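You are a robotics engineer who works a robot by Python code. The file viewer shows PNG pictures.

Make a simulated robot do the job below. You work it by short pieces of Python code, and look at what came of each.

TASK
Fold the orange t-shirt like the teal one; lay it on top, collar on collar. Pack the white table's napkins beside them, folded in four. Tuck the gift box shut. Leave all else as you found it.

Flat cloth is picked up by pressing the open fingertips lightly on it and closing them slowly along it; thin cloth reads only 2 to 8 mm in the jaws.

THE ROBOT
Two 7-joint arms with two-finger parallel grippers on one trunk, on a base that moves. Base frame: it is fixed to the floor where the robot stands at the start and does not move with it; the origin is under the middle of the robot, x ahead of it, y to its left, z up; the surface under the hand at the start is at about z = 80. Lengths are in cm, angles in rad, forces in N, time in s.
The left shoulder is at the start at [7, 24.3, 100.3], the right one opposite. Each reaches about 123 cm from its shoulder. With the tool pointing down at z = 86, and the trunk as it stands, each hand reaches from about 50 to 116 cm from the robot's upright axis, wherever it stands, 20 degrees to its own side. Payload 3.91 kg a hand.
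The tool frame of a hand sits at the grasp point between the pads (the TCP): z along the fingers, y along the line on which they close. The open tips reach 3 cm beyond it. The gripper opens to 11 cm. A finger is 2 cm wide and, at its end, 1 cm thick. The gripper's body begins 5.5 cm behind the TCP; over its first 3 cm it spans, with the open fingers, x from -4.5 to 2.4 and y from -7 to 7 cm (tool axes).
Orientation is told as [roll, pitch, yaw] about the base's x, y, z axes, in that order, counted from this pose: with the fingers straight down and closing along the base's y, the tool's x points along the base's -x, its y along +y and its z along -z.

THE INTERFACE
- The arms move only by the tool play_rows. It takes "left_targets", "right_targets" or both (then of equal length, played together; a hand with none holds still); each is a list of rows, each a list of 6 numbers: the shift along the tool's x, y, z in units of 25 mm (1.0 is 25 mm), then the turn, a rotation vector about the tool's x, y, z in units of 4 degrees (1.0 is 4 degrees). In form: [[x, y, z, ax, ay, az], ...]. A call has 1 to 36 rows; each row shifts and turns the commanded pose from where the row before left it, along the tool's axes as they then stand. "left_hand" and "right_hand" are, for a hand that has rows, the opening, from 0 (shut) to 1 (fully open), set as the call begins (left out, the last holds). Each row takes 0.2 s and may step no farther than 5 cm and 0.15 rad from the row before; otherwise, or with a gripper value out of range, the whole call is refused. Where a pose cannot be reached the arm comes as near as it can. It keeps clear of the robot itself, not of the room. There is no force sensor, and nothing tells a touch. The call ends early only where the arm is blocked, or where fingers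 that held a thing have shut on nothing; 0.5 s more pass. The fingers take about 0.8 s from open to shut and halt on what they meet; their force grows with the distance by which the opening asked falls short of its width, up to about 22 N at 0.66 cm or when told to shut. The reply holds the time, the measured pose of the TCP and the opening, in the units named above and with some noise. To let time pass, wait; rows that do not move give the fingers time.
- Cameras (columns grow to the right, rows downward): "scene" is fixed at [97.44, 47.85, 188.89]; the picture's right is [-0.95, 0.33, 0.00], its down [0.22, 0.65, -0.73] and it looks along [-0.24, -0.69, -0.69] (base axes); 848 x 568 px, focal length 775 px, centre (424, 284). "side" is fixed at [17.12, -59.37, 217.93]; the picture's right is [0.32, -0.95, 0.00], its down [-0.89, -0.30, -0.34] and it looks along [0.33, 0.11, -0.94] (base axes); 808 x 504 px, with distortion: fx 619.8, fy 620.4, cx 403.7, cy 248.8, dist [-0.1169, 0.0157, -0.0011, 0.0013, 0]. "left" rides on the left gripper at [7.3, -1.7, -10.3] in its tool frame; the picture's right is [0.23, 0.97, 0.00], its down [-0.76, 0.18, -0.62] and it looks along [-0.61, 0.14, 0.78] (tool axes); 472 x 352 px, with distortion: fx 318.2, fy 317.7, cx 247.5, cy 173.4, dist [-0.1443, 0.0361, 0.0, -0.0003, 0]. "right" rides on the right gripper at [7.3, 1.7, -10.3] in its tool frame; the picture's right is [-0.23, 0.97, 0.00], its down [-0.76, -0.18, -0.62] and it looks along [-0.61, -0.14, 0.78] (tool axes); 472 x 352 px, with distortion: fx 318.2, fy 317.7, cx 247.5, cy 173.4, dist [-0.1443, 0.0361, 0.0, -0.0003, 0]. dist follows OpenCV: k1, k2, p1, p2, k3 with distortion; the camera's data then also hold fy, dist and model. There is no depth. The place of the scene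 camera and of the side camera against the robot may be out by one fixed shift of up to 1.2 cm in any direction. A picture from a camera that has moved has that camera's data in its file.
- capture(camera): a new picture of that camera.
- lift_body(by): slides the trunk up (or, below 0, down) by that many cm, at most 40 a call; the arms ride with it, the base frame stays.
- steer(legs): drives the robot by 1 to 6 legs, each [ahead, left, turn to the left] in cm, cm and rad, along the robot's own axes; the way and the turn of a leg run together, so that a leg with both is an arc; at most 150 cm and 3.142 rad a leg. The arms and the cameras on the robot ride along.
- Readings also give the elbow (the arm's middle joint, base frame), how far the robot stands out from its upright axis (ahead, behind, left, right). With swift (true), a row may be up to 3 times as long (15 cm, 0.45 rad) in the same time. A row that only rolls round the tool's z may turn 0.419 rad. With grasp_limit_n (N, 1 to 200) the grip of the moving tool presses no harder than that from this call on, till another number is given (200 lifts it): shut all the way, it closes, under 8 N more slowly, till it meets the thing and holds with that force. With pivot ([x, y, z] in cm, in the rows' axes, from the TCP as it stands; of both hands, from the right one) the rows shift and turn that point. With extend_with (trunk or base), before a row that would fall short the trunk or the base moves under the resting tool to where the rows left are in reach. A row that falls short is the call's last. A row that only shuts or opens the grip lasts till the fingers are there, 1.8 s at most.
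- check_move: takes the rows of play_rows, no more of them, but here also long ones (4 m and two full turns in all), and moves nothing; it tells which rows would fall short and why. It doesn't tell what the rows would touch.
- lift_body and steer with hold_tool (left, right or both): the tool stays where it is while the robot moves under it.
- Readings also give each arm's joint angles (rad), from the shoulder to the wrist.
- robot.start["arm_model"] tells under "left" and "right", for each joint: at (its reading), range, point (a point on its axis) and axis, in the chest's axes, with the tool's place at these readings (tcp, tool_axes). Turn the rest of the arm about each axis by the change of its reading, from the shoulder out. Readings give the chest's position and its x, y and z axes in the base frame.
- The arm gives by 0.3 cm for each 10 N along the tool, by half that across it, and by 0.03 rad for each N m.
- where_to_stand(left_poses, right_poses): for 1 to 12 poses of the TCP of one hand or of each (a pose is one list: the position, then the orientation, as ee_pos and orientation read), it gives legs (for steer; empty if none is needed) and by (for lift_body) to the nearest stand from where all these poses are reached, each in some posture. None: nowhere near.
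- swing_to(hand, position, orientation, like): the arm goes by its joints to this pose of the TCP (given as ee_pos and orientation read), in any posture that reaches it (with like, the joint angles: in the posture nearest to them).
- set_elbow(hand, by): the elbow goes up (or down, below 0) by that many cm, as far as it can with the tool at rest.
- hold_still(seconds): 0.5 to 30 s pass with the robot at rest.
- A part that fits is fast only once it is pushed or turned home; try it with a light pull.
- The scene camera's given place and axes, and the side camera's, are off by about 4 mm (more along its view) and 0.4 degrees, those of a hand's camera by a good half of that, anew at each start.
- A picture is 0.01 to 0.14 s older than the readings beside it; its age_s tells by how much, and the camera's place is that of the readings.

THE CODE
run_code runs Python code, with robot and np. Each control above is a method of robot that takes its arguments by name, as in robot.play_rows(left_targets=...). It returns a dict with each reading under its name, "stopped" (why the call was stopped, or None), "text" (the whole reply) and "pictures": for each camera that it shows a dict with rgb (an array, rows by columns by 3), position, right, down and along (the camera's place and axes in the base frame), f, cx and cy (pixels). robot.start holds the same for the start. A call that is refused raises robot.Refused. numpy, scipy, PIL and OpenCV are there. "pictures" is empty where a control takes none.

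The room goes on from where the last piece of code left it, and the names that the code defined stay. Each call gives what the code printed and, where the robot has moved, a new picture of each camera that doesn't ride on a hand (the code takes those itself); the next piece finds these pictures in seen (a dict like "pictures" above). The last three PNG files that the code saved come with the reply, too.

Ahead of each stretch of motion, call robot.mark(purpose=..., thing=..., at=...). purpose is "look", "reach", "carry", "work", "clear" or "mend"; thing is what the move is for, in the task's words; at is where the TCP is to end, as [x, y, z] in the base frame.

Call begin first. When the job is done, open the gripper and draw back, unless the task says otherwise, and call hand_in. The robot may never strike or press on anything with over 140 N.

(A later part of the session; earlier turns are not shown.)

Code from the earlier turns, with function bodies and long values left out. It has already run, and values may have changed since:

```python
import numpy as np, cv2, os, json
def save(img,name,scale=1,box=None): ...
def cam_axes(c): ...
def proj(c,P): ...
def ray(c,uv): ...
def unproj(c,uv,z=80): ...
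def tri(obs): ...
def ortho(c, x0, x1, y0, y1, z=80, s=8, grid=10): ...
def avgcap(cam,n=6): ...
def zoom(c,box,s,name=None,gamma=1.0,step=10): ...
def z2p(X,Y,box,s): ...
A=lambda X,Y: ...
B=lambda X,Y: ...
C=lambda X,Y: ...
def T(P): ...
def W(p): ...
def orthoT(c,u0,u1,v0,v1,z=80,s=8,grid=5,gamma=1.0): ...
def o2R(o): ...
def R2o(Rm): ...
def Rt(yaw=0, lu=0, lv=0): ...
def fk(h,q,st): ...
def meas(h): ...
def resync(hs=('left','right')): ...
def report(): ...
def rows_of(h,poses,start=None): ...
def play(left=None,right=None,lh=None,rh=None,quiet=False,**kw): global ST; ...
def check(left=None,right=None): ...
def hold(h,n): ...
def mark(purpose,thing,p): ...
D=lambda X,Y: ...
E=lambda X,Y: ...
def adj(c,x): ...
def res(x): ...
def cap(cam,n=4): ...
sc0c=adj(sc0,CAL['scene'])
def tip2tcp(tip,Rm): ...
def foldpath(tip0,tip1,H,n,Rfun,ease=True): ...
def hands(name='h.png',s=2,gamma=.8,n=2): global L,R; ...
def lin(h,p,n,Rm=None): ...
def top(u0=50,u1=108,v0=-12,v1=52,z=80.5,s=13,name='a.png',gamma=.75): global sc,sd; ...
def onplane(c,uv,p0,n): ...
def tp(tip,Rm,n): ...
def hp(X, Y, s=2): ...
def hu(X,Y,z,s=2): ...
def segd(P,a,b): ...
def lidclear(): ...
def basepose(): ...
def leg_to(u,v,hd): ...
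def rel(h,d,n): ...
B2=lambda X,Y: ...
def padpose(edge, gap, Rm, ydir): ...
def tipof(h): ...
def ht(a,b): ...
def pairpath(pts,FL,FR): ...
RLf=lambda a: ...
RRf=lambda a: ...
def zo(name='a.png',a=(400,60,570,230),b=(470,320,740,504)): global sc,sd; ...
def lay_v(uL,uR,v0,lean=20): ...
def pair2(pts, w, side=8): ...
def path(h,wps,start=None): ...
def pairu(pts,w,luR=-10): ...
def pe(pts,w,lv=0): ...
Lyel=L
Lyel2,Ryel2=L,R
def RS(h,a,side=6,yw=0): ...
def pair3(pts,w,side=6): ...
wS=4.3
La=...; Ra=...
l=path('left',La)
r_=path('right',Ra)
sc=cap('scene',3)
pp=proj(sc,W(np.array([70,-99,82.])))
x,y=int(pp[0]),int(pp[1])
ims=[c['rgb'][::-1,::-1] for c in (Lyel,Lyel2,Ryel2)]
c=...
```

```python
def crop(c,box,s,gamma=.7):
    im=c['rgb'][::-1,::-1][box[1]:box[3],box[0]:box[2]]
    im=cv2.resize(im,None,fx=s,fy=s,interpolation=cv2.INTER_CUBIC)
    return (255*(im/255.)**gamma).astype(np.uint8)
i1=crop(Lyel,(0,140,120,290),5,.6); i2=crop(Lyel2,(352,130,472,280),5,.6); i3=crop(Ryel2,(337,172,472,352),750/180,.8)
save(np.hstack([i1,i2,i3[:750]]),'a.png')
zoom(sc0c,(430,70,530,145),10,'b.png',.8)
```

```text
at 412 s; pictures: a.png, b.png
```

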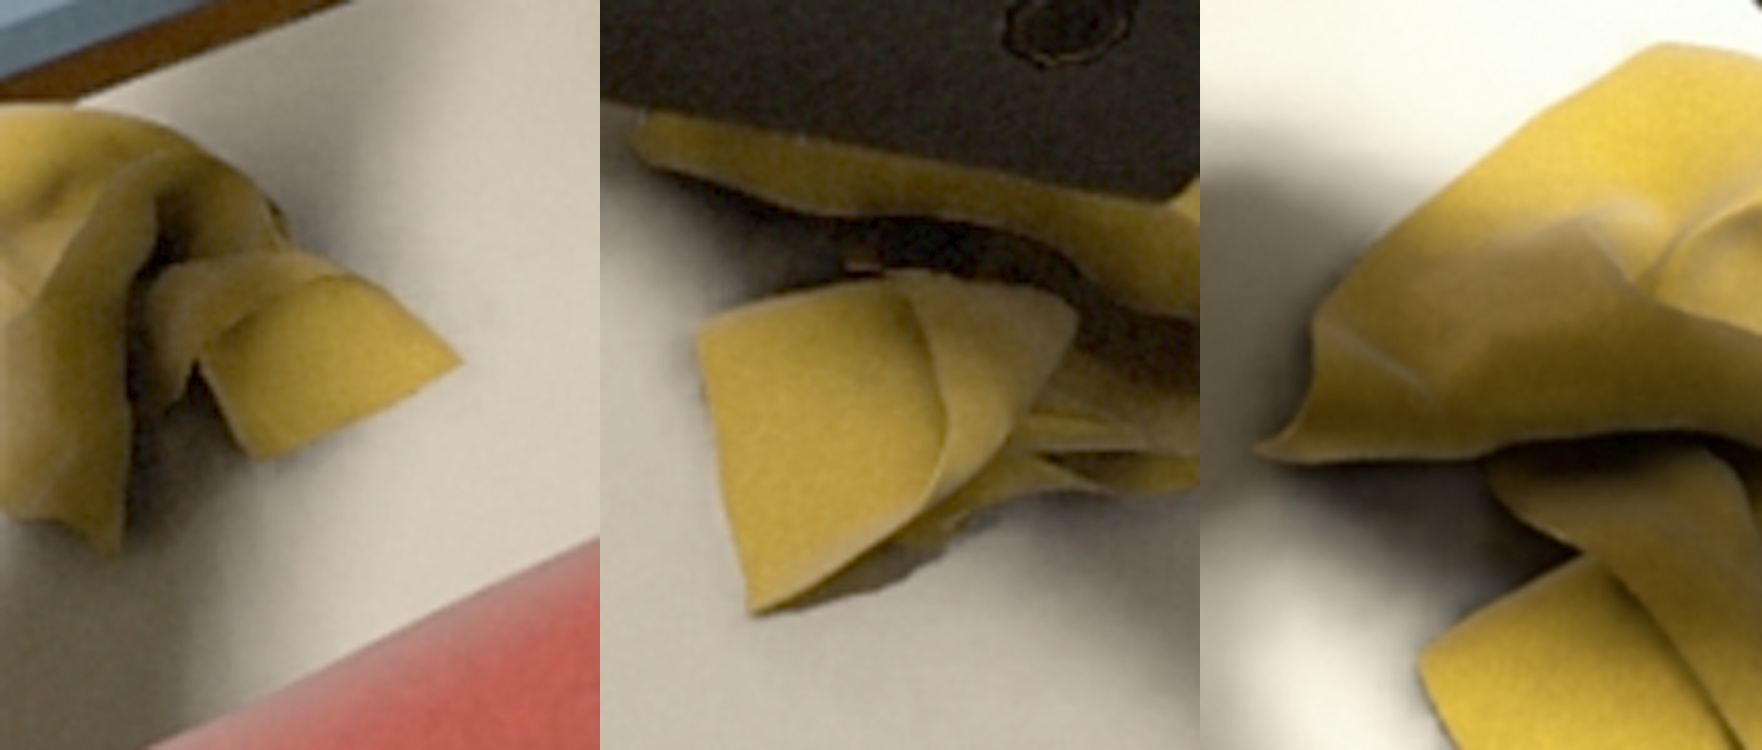

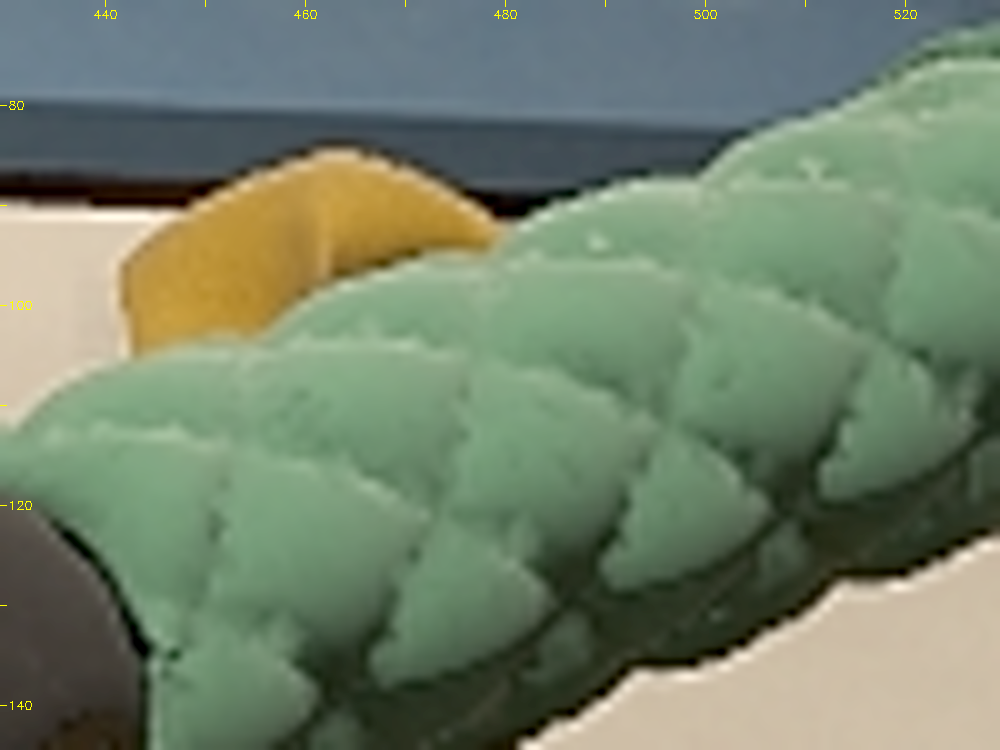

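```python
Lp=path('left',[tp((62,-55,98),Rt(-70,0,4),6),tp((60,-92,96),Rt(-25,0,0),11)])
Rp=path('right',[tp((66,-66,98),Rt(86,0,-4),6),tp((72,-108,96),Rt(80,0,0),11)])
c=check(Lp,Rp);print(c)
if 'every row' in c:
    mark('reach','yellow napkin',(60,-92,99))
    play(Lp,Rp,lh=3.6,rh=3.6)
    hands('h.png',2,.75,3)
```

```text
every row is in reach
left p [ 59.83 -92.09  99.09] err [-0.17 -0.09  0.09] rot err [-0.1  -0.21 -0.1 ] gap 3.63 elb [ 43.57 -43.76 120.5 ] q [ 1.96  0.03 -1.72  1.41  1.97 -1.5   0.9 ]
right p [  71.88 -108.08   99.05] err [-0.12 -0.08  0.05] rot err [ 0.14 -0.2  -0.02] gap 3.63 elb [  26.33 -130.69  114.9 ] q [ 2.01  0.91 -1.88  1.49  1.83 -1.62 -0.85]
t 416.6 stopped None chest [-12.69 -66.36 100.41]
at 417 s; pictures: scene, side, h.png
```

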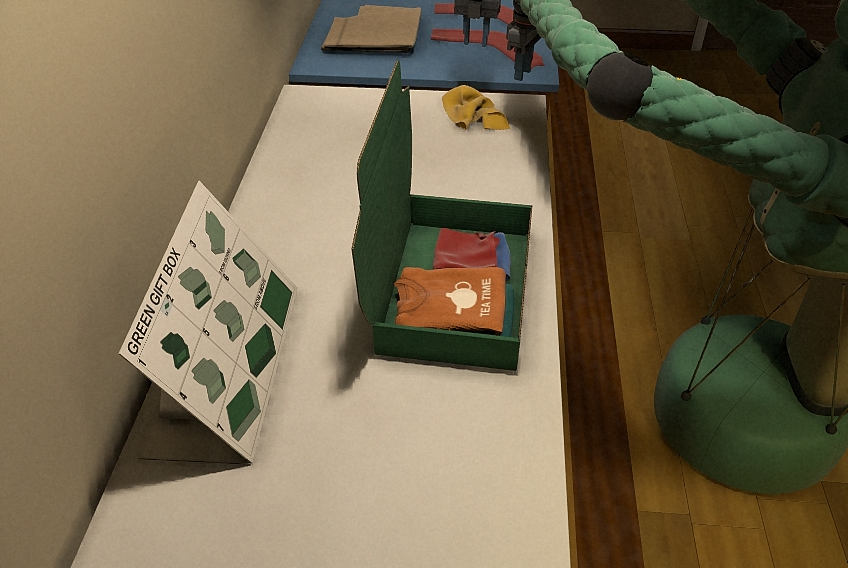

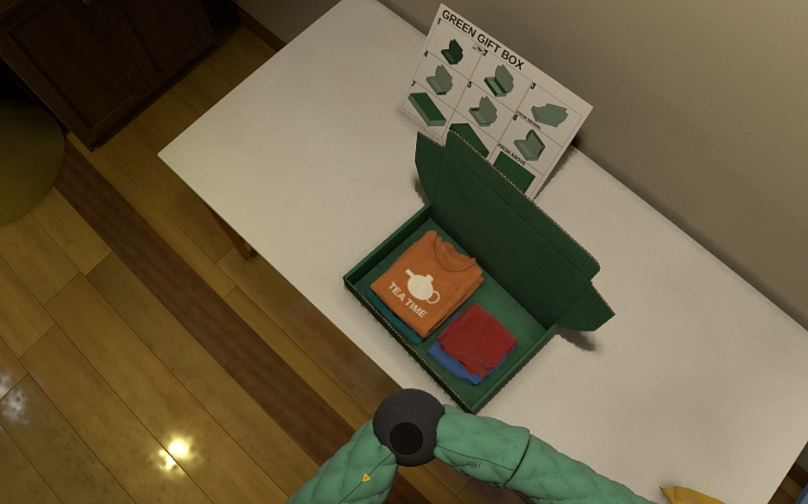

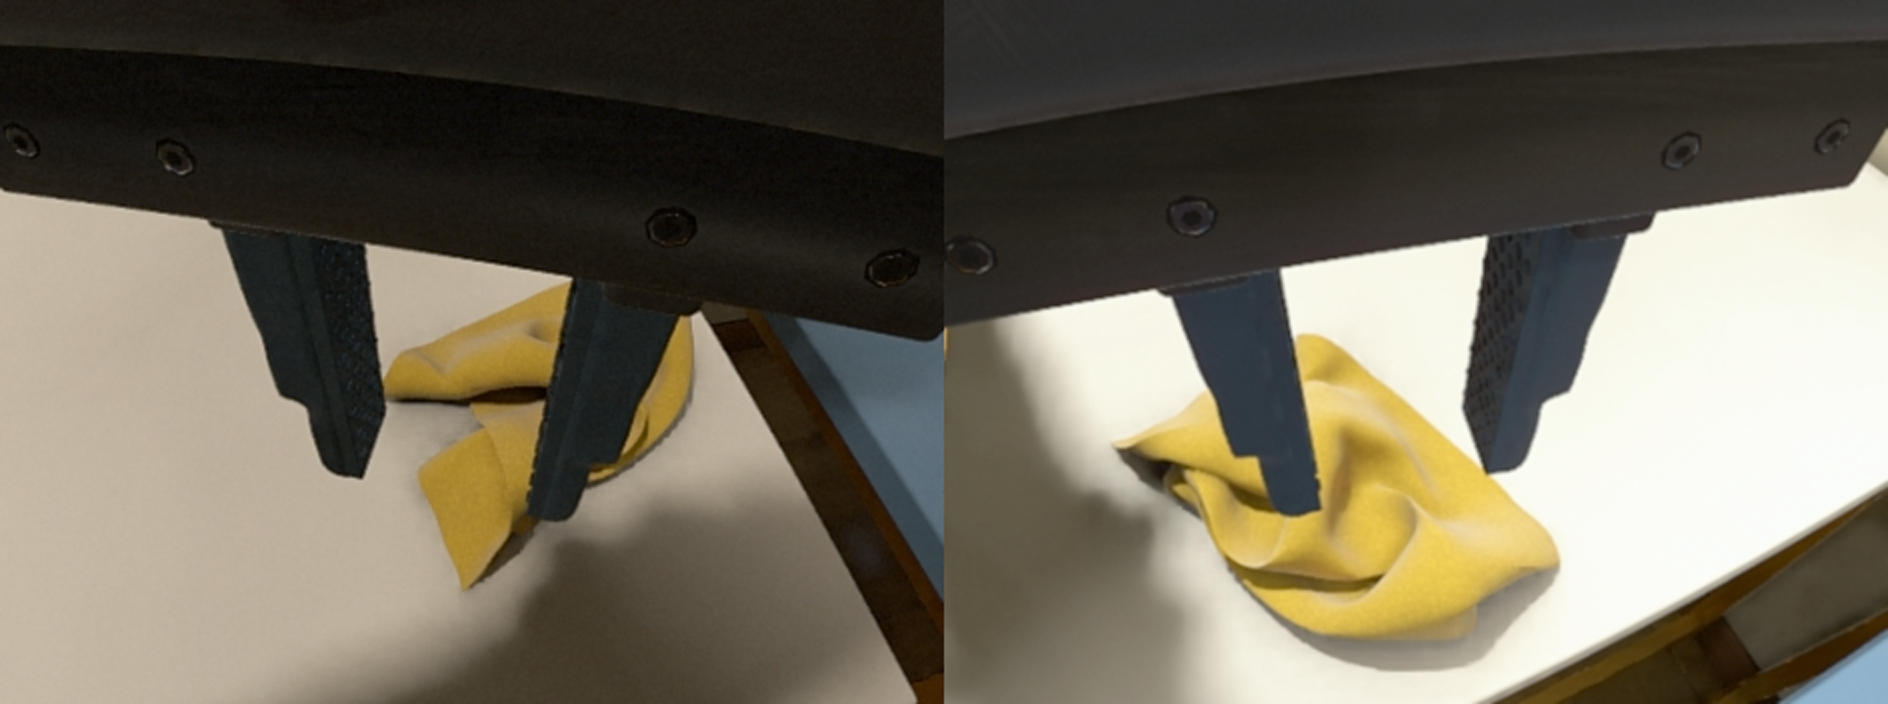

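```python
L=cap('left',8);R=cap('right',8);sc=cap('scene',8)
Ly3,Ry3,scy3=L,R,sc
i1=crop(L,(180,130,360,310),5,.8); i2=crop(R,(70,160,320,340),5,1.3)
save(np.hstack([i1,i2]),'a.png')
zoom(sc,(430,75,525,140),12,'b.png',.8)
print(ht((467,588),(1113,443)))
for X,Y in[(467,588),(419,470),(384,400)]:
    print(hu(X,Y,80.2),hu(X,Y,81.5))
```

```text
(array([ 61.85, -93.3 ,  80.23]), array([0.1, 0.1]))
[ 61.78 -93.35  80.2 ] [ 61.36 -93.22  81.5 ]
[ 68.33 -92.33  80.2 ] [ 67.62 -92.25  81.5 ]
[ 73.07 -91.22  80.2 ] [ 72.15 -91.19  81.5 ]
at 417 s; pictures: b.png
```

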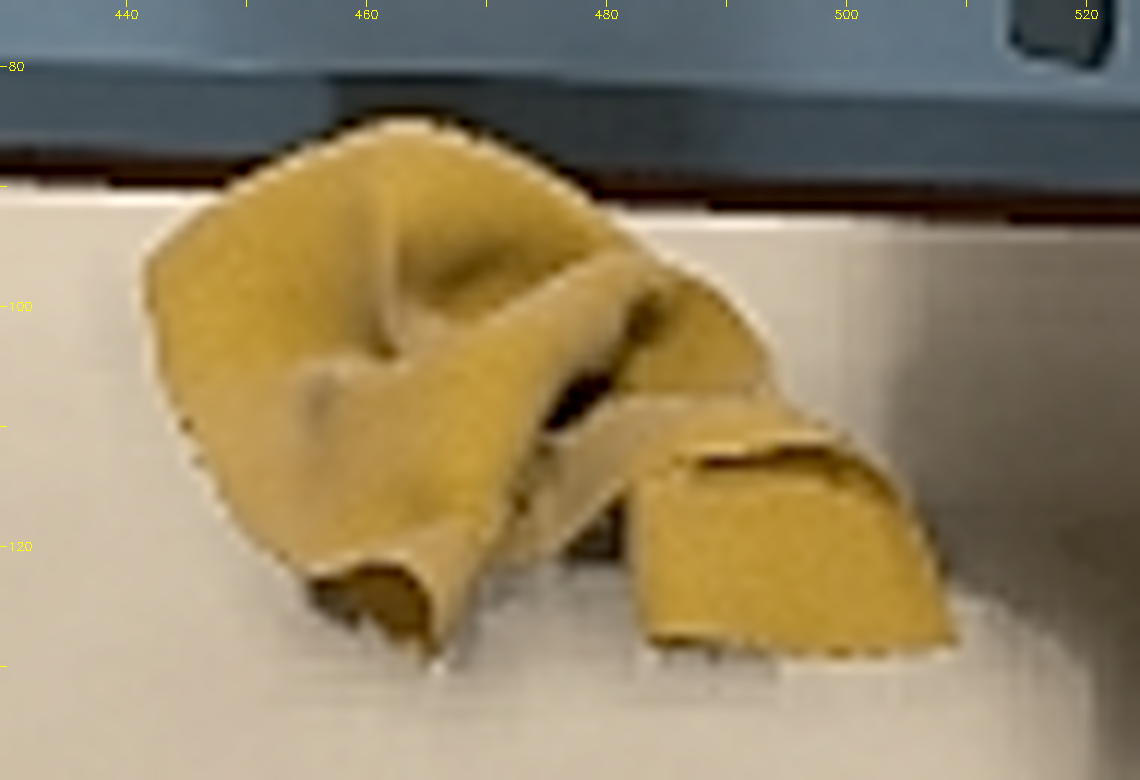

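```python
save(i1,'c.png'); save(i2,'d.png')
```

```text
at 417 s; pictures: c.png, d.png
```

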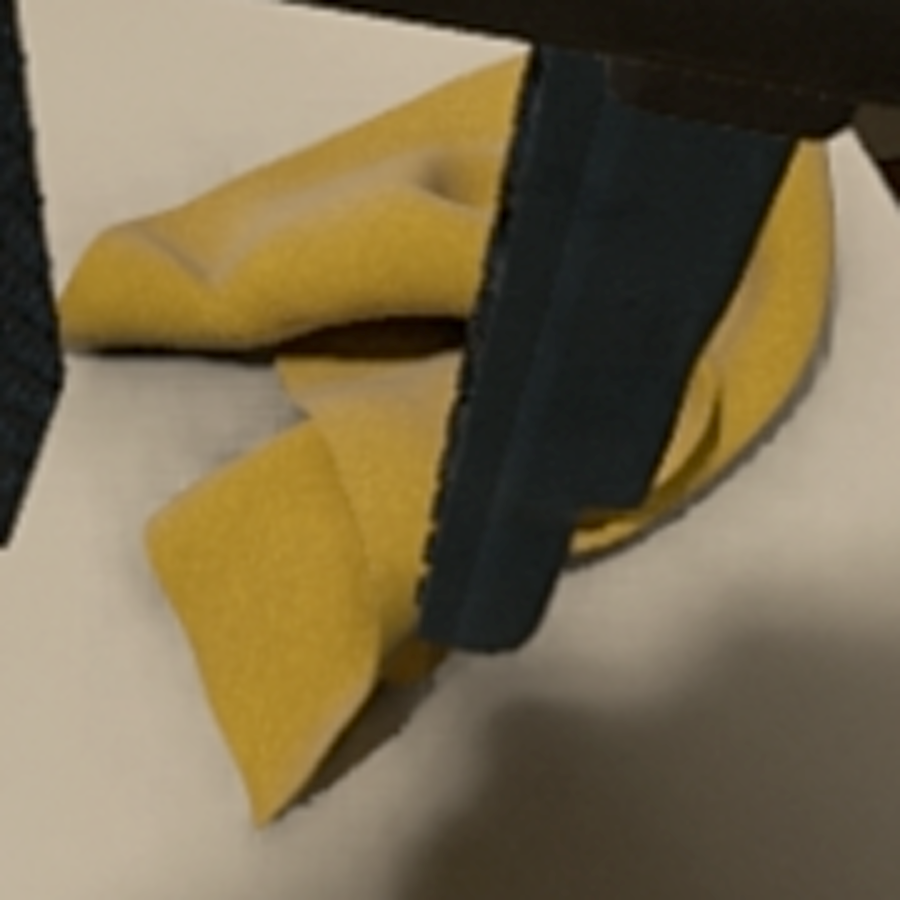

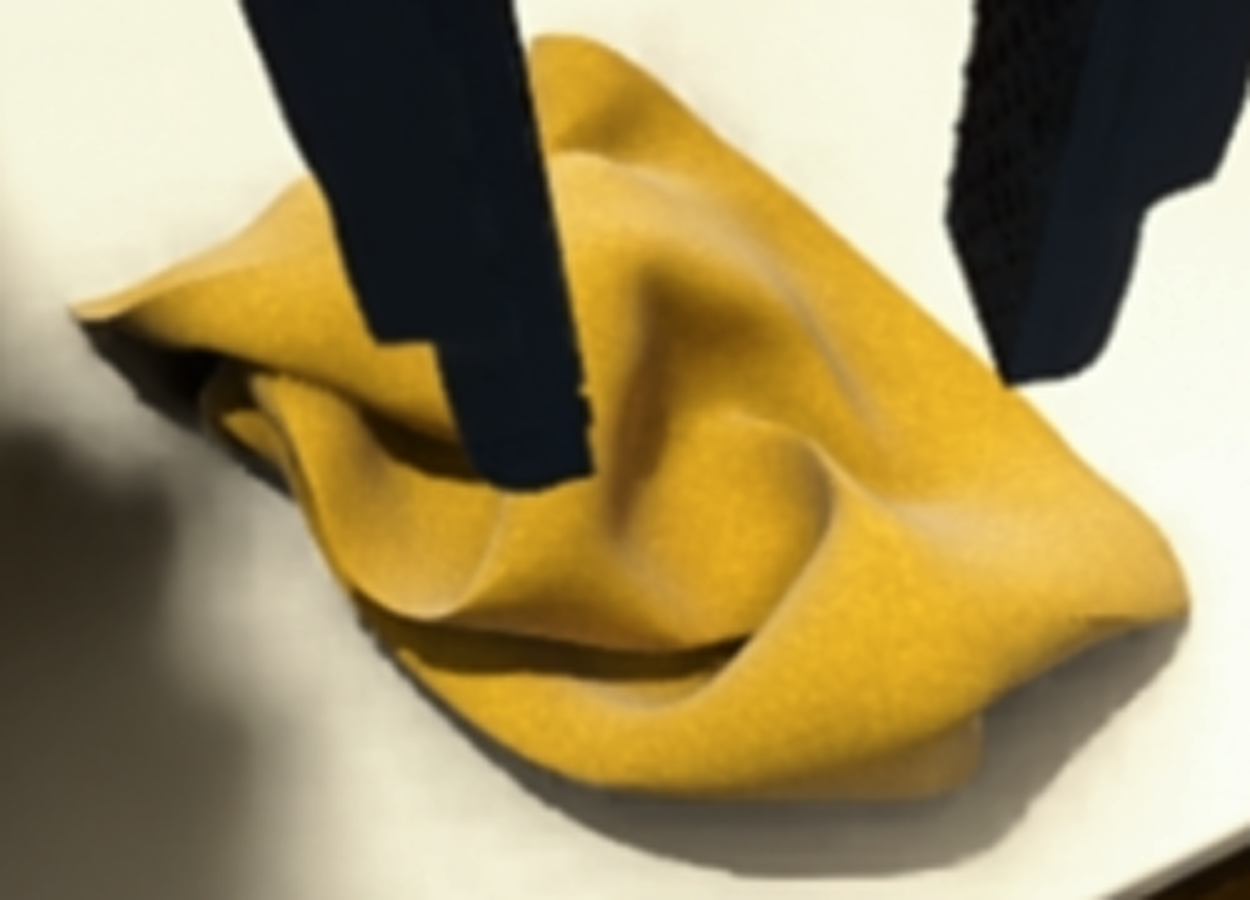

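```python
def cpx(box,s,X,Y): return (471-(box[0]+X/s-.5),351-(box[1]+Y/s-.5))
def spx(X,Y,box=(430,75),s=12): return (box[0]+X/s-.5,box[1]+Y/s-.5)
def polyd(q,poly):
    poly=np.array(poly,float); a=poly[:-1]; b=poly[1:]
    t=np.clip(((q-a)*(b-a)).sum(1)/((b-a)**2).sum(1),0,1)
    return np.linalg.norm(a+(b-a)*t[:,None]-q,axis=1).min()
def curve(c1,pts,c2,poly,z0=79.8,z1=87):
    out=[]
    for p in pts:
        zs=np.arange(z0,z1,.05); Ps=[unproj(c1,p,z) for z in zs]
        d=[polyd(proj(c2,P),poly) for P in Ps]; k=int(np.argmin(d)); out.append(T(Ps[k])); print(np.round(out[-1],2),round(d[k],2))
    return out
bL=(180,130)
e2L=[cpx(bL,5,*p) for p in [(263,825),(300,785),(340,735),(378,680),(378,620),(362,530),(325,435),(285,385)]]
e2Y=[cpx((352,130),5,X-600,Y) for X,Y in [(752,613),(830,565),(900,525),(938,480),(945,420),(932,350),(905,295),(880,270),(850,265)]]
e2S=[spx(*p) for p in [(958,643),(935,560),(905,500),(860,465),(820,450),(760,455),(690,462),(620,490),(540,560)]]
print('edge2 via Lyel2');curve(L,e2L,Lyel2,e2Y)
print('edge2 via scene');curve(L,e2L,sc,e2S)
print('A tip',T(tri([(L,cpx(bL,5,45,345)),(sc,spx(436,662)),(Ryel2,cpx((337,172),750/180,1256-1200,450))])[0]))
print('arch', tri([(L,cpx(bL,5,105,232)),(sc,spx(400,566))]), T(tri([(L,cpx(bL,5,105,232)),(sc,spx(400,566)),(Ryel2,cpx((337,172),750/180,1315-1200,320))])[0]))
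for p in [(305,578),(350,625),(436,662),(430,600)]:
    print(p,T(unproj(sc,spx(*p),80.2)),T(unproj(sc,spx(*p),81.2)))
bR=(70,160)
for p in [(535,42),(600,45),(1000,385),(1185,600)]:
    print(p,T(unproj(R,cpx(bR,5,*p),80.2)),T(unproj(R,cpx(bR,5,*p),82)))
```

```text
edge2 via Lyel2
[ 60.12 -92.78  85.2 ] 0.64
[ 60.33 -93.37  86.05] 0.03
[ 61.62 -94.43  84.25] 0.01
[ 63.07 -95.61  82.6 ] 0.01
[ 63.77 -95.72  83.6 ] 0.08
[ 65.61 -95.93  83.5 ] 0.03
[ 68.17 -95.93  82.75] 0.02
[ 70.63 -95.77  80.95] 2.98
edge2 via scene
[ 61.69 -93.24  80.25] 1.46
[ 62.2  -94.06  80.5 ] 0.02
[ 62.64 -94.87  81.45] 0.07
[ 63.23 -95.69  82.2 ] 0.01
[ 64.07 -95.86  82.9 ] 0.0
[ 65.68 -95.96  83.35] 0.01
[ 67.99 -95.86  83.05] 0.02
[ 70.02 -95.59  81.9 ] 0.0
A tip [ 73.2  -91.04  80.67]
arch (array([  30.24, -114.75,   82.3 ]), array([0.17, 0.17])) [ 74.59 -92.62  82.34]
(305, 578) [ 76.32 -95.08  80.2 ] [ 76.26 -93.45  81.2 ]
(350, 625) [ 75.24 -93.24  80.2 ] [ 75.18 -91.62  81.2 ]
(436, 662) [ 73.3 -91.9  80.2] [ 73.26 -90.29  81.2 ]
(430, 600) [ 73.55 -94.4   80.2 ] [ 73.5  -92.77  81.2 ]
(535, 42) [ 73.63 -89.95  80.2 ] [ 73.34 -91.51  82.  ]
(600, 45) [ 75.05 -90.66  80.2 ] [ 74.67 -92.17  82.  ]
(1000, 385) [  79.55 -102.59   80.2 ] [  78.89 -103.36   82.  ]
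(1185, 600) [  80.62 -108.14   80.2 ] [  79.9  -108.57   82.  ]
at 417 s; pictures: none, as the robot has not moved
```

```python
RA=Rt(80,0,0); RB=Rt(-81,0,0)
Rp=path('right',[tp((74,-97,90),RA,4),tp((74.5,-93.6,84.5),RA,4)])
Lp=path('left',[tp((60.5,-93,90),RB,8)])
c=check(Lp,Rp);print(c)
if 'every row' in c:
    mark('reach','yellow napkin',(74.5,-93.6,83.7))
    play(Lp,Rp,lh=3.6,rh=5.0)
    hands('h.png',2,.9,3)
```

```text
every row is in reach
left p [ 60.28 -93.1   93.09] err [-0.22 -0.1   0.09] rot err [-0.1  -0.13 -0.08] gap 3.63 elb [ 45.55 -44.52 114.5 ] q [ 1.84  0.02 -1.67  1.41  1.84 -1.51 -0.04]
right p [ 74.41 -93.64  87.67] err [-0.09 -0.04  0.17] rot err [ 0.26 -0.16 -0.02] gap 5.05 elb [  33.92 -124.13  112.  ] q [ 1.87  0.74 -1.89  1.53  1.79 -1.46 -0.66]
t 418.7 stopped None chest [-12.65 -66.3  100.47]
at 419 s; pictures: scene, side, h.png
```

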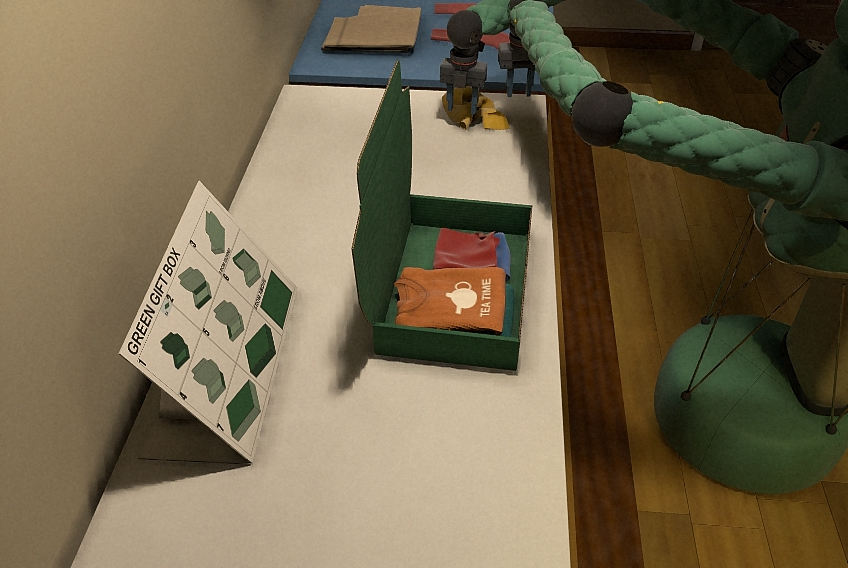

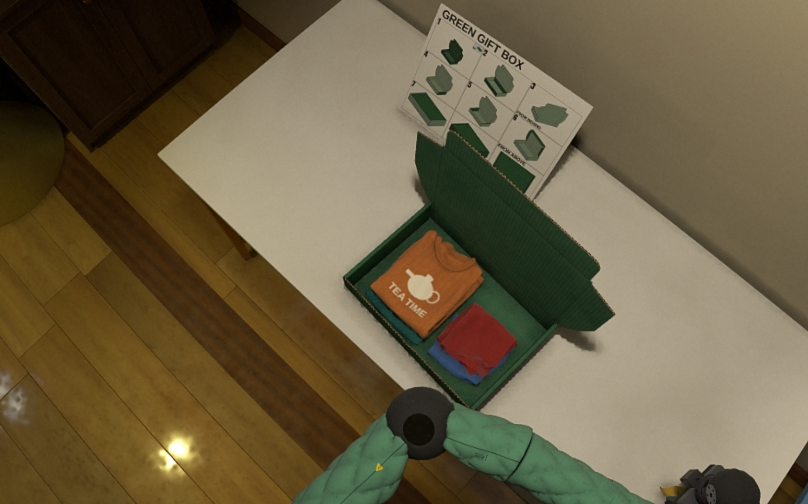

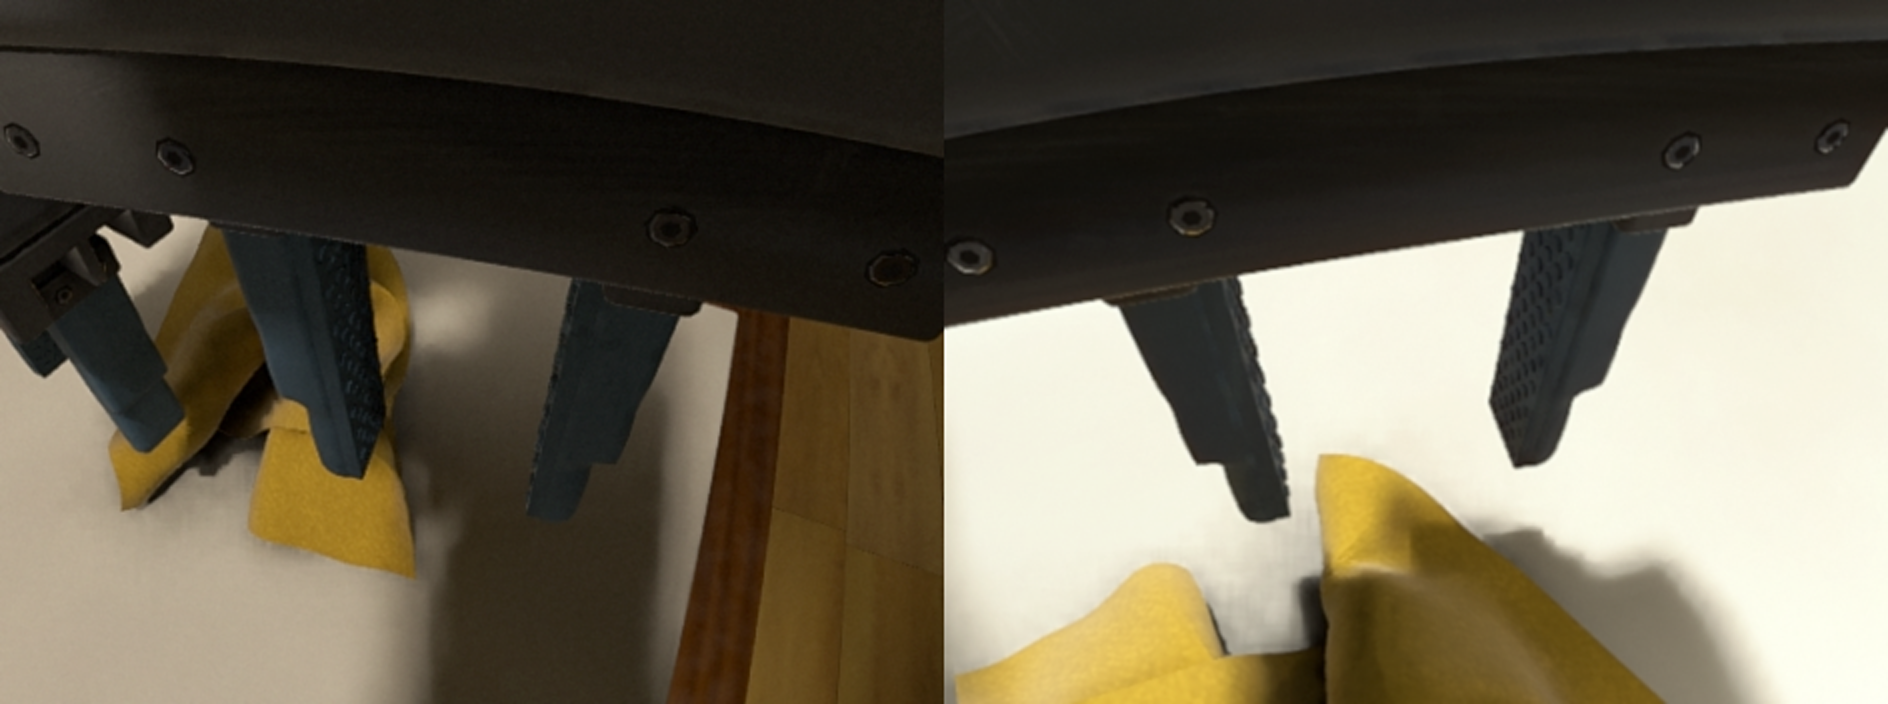

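```python
Rp=path('right',[tp((74.7,-93.25,80.9),RA,3)])
play(right=Rp,quiet=True)
mark('reach','yellow napkin',(74.7,-93.25,83.9))
play(right=hold('right',11),rh=0,grasp_limit_n=7)
hands('h.png',2,.9,3)
```

```text
left p [ 60.32 -93.1   93.1 ] err [-0.18 -0.1   0.1 ] rot err [-0.1  -0.13 -0.02] gap 3.63 elb [ 45.55 -44.52 114.5 ] q [ 1.84  0.02 -1.67  1.41  1.84 -1.51 -0.04]
right p [ 74.6  -93.2   84.06] err [-0.1   0.05  0.16] rot err [0.   0.   0.09] gap 0.23 elb [  34.88 -124.8   103.6 ] q [ 1.65  0.76 -1.62  1.53  1.62 -1.57 -0.63]
t 425.7 stopped None chest [-12.64 -66.3  100.46]
at 426 s; pictures: scene, side, h.png
```

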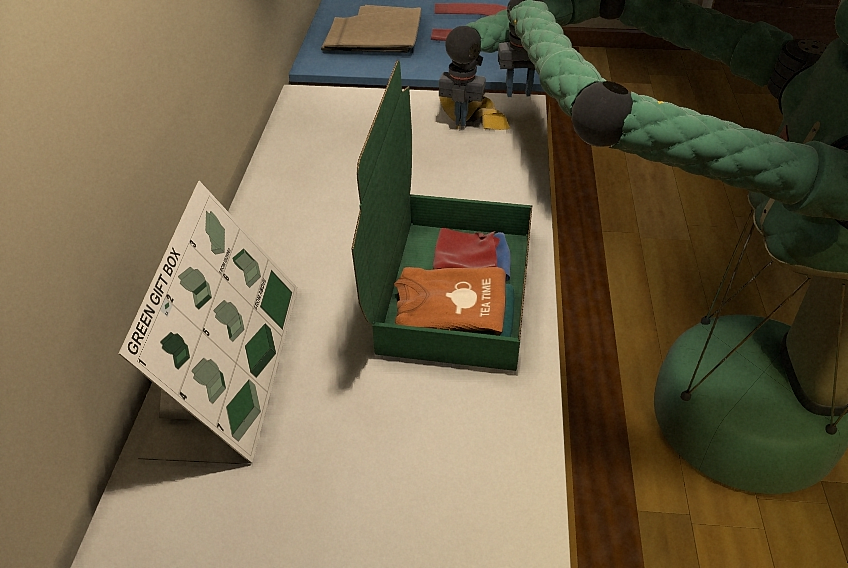

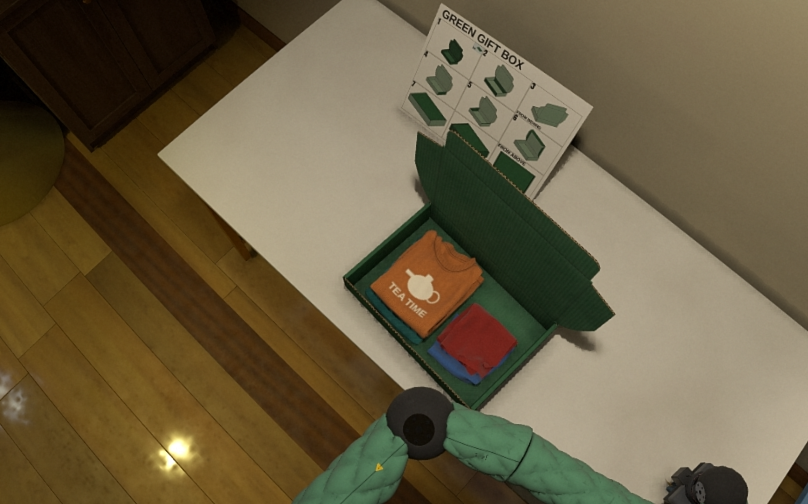

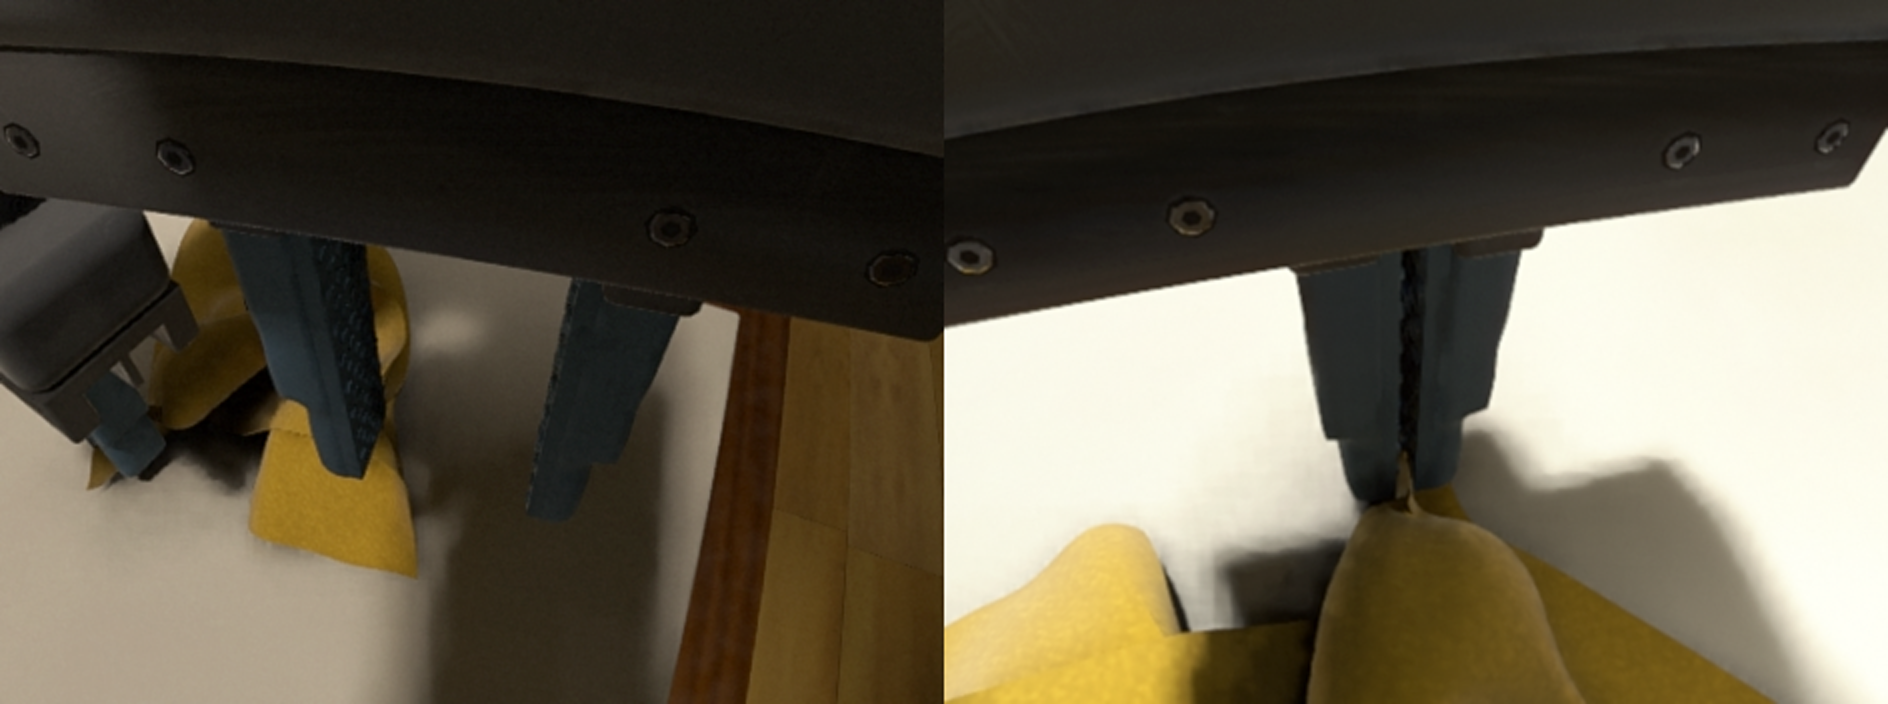

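```python
report()
Rp=path('right',[tp((78,-93,83),RA,6)])
Lp=path('left',[tp((62.5,-93.8,87),RB,3),tp((64.3,-94.1,84),RB,4)])
c=check(Lp,Rp);print(c)
if 'every row' in c:
    mark('reach','yellow napkin',(64.4,-94.1,82.8))
    play(Lp,Rp,grasp_limit_n=20)
    hands('h.png',2,.9,3)
```

```text
left p [ 60.32 -93.1   93.1 ] err [-0.18 -0.1   0.1 ] rot err [-0.1  -0.13 -0.02] gap 3.63 elb [ 45.55 -44.52 114.5 ] q [ 1.84  0.02 -1.67  1.41  1.84 -1.51 -0.04]
right p [ 74.6  -93.2   84.06] err [-0.1   0.05  0.16] rot err [0.   0.   0.09] gap 0.23 elb [  34.88 -124.8   103.6 ] q [ 1.65  0.76 -1.62  1.53  1.62 -1.57 -0.63]
t 425.7 stopped None chest [-12.64 -66.3  100.46]
left hand would fall short: row 1, 2 (row 1: the arm would meet the other arm; short by 0.7 cm and 0.0 rad; the last pose is in reach with the trunk moved by 10.0 cm; with extend_with the robot looks for a place from which the rows are in reach)
at 426 s; pictures: scene, side
```

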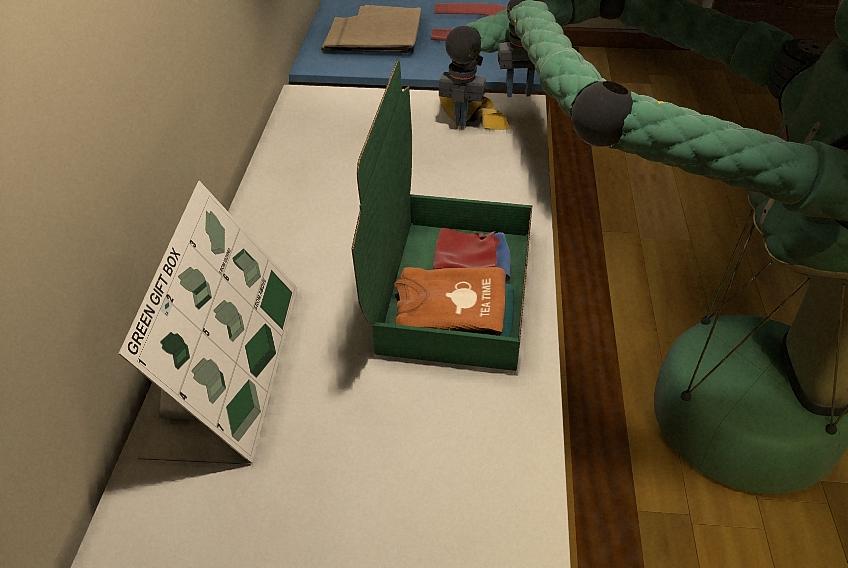

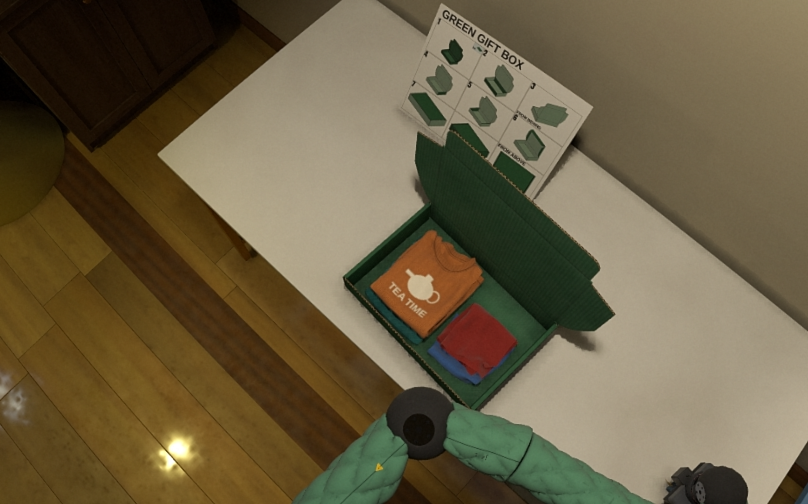

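```python
RA2=Rt(80,8,-12)
Rp=path('right',[tp((78,-93,83),RA2,5)])
Lp=path('left',[tp((60.3,-93,88.5),RB,2),tp((62.5,-93.8,86),RB,3),tp((64.3,-94.1,84),RB,3)])
c=check(Lp,Rp);print(c)
if 'every row' in c:
    mark('reach','yellow napkin',(64.4,-94.1,82.8))
    play(Lp,Rp,grasp_limit_n=20)
    hands('h.png',2,.9,3)
```

```text
every row is in reach
left p [ 64.16 -94.21  87.15] err [-0.14 -0.11  0.15] rot err [ 0.02 -0.11 -0.02] gap 3.63 elb [ 46.21 -46.75 110.81] q [ 1.77 -0.03 -1.72  1.3   1.79 -1.48 -0.11]
right p [ 78.35 -93.62  86.05] err [-0.06 -0.    0.14] rot err [ 0.21 -0.09  0.08] gap 0.23 elb [  36.72 -122.56  102.2 ] q [ 1.61  0.71 -1.53  1.31  1.83 -1.62 -0.78]
t 427.8 stopped None chest [-12.58 -66.32 100.39]
at 428 s; pictures: scene, side, h.png
```

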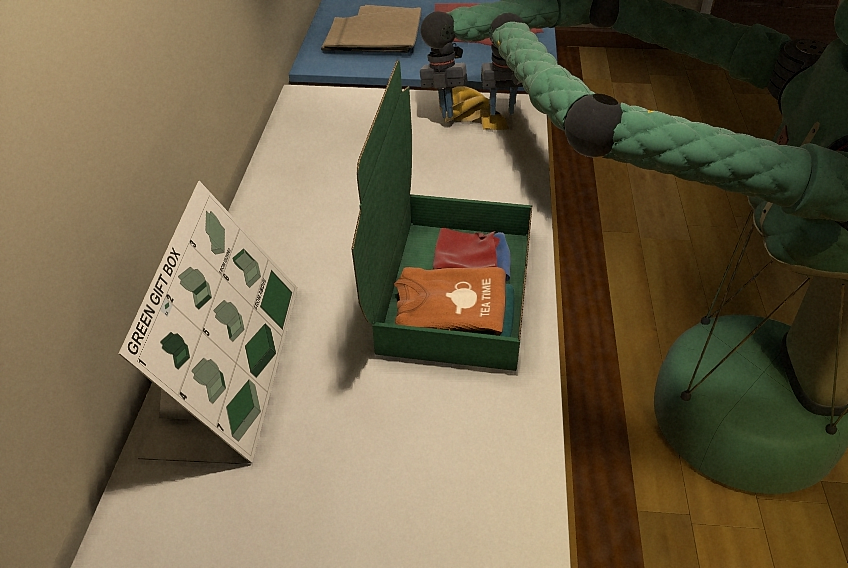

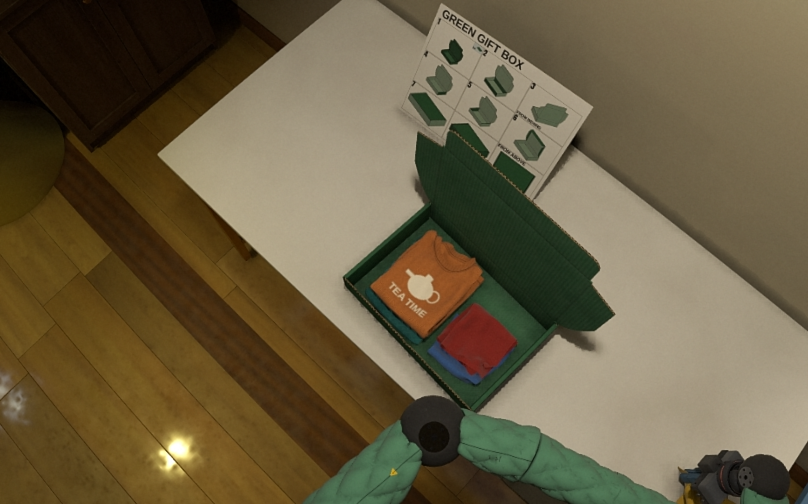

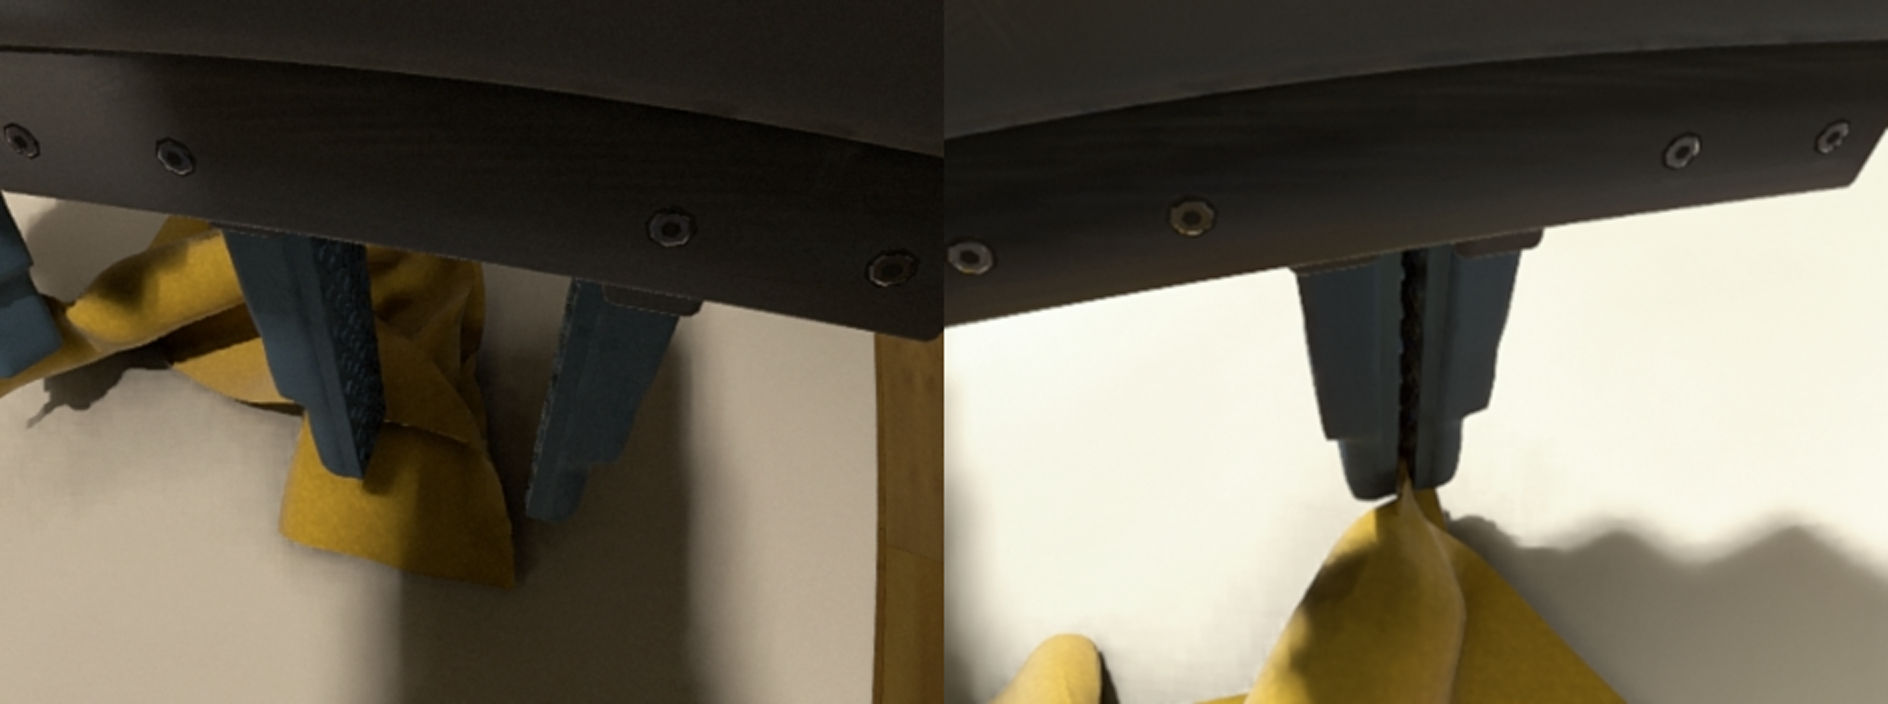

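```python
print(hu(514,587,80.2),hu(282,535,80.9),hu(400,563,80.4),hu(510,510,81.2),hu(490,465,82.2))
def fingers_overlay(c,tip,Rm,gap,box,s,name,z=None,gamma=.6):
    im=crop(c,box,s,gamma).copy()
    for sg in(-1,1):
        q=[np.array(tip)+Rm[:,1]*sg*(gap/2+a)+Rm[:,0]*b for a,b in[(0,-1),(0,1),(1,1),(1,-1)]]
        uv=proj(c,W(np.array(q))); X=((471-uv[:,0]+.5-box[0])*s); Y=((351-uv[:,1]+.5-box[1])*s)
        cv2.polylines(im,[np.stack([X,Y],1).astype(np.int32)],True,(255,0,255),1)
    save(im,name)
fingers_overlay(L,(64.5,-94.0,80.8),RB,3.6,(110,170,310,320),6,'c.png')
```

```text
[ 61.85 -93.16  80.2 ] [ 68.21 -91.86  80.9 ] [ 64.97 -92.55  80.4 ] [ 62.62 -94.82  81.2 ] [ 63.47 -95.41  82.2 ]
at 428 s; pictures: c.png
```

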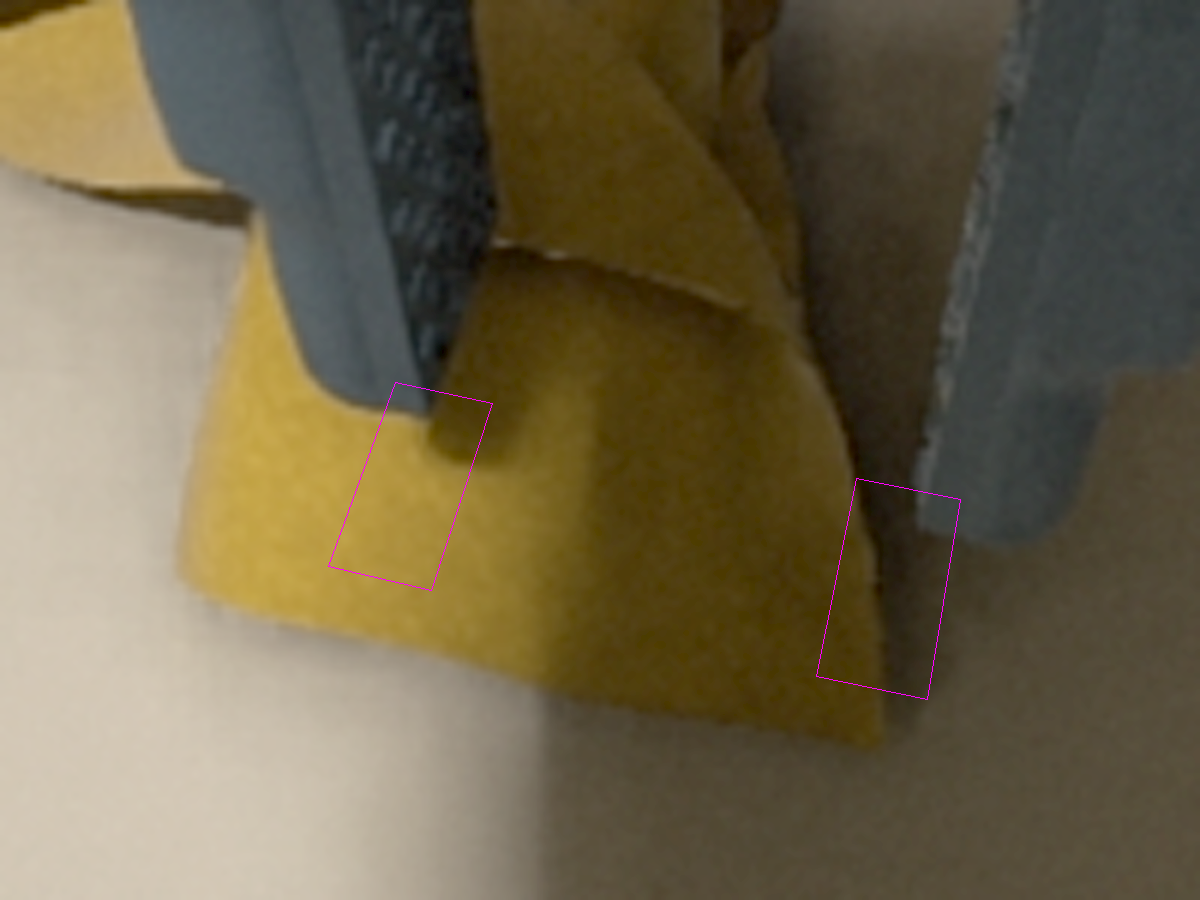

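```python
play(left=path('left',[tp((64.65,-93.8,81.6),RB,2),tp((64.65,-93.75,79.8),RB,3)]),quiet=True)
play(left=hold('left',12),lh=0,grasp_limit_n=7)
hands('h.png',2,.8,3)
```

```text
left p [ 64.53 -93.94  83.21] err [-0.12 -0.19  0.41] rot err [-0.02 -0.58 -0.02] gap 0.26 elb [ 46.52 -46.72 108.8 ] q [ 1.74 -0.03 -1.75  1.31  1.76 -1.44 -0.11]
right p [ 78.35 -93.62  86.06] err [-0.06  0.01  0.15] rot err [ 0.21 -0.09  0.08] gap 0.23 elb [  36.72 -122.56  102.2 ] q [ 1.61  0.71 -1.53  1.31  1.83 -1.62 -0.78]
t 434.0 stopped None chest [-12.63 -66.29 100.4 ]
at 434 s; pictures: scene, side, h.png
```

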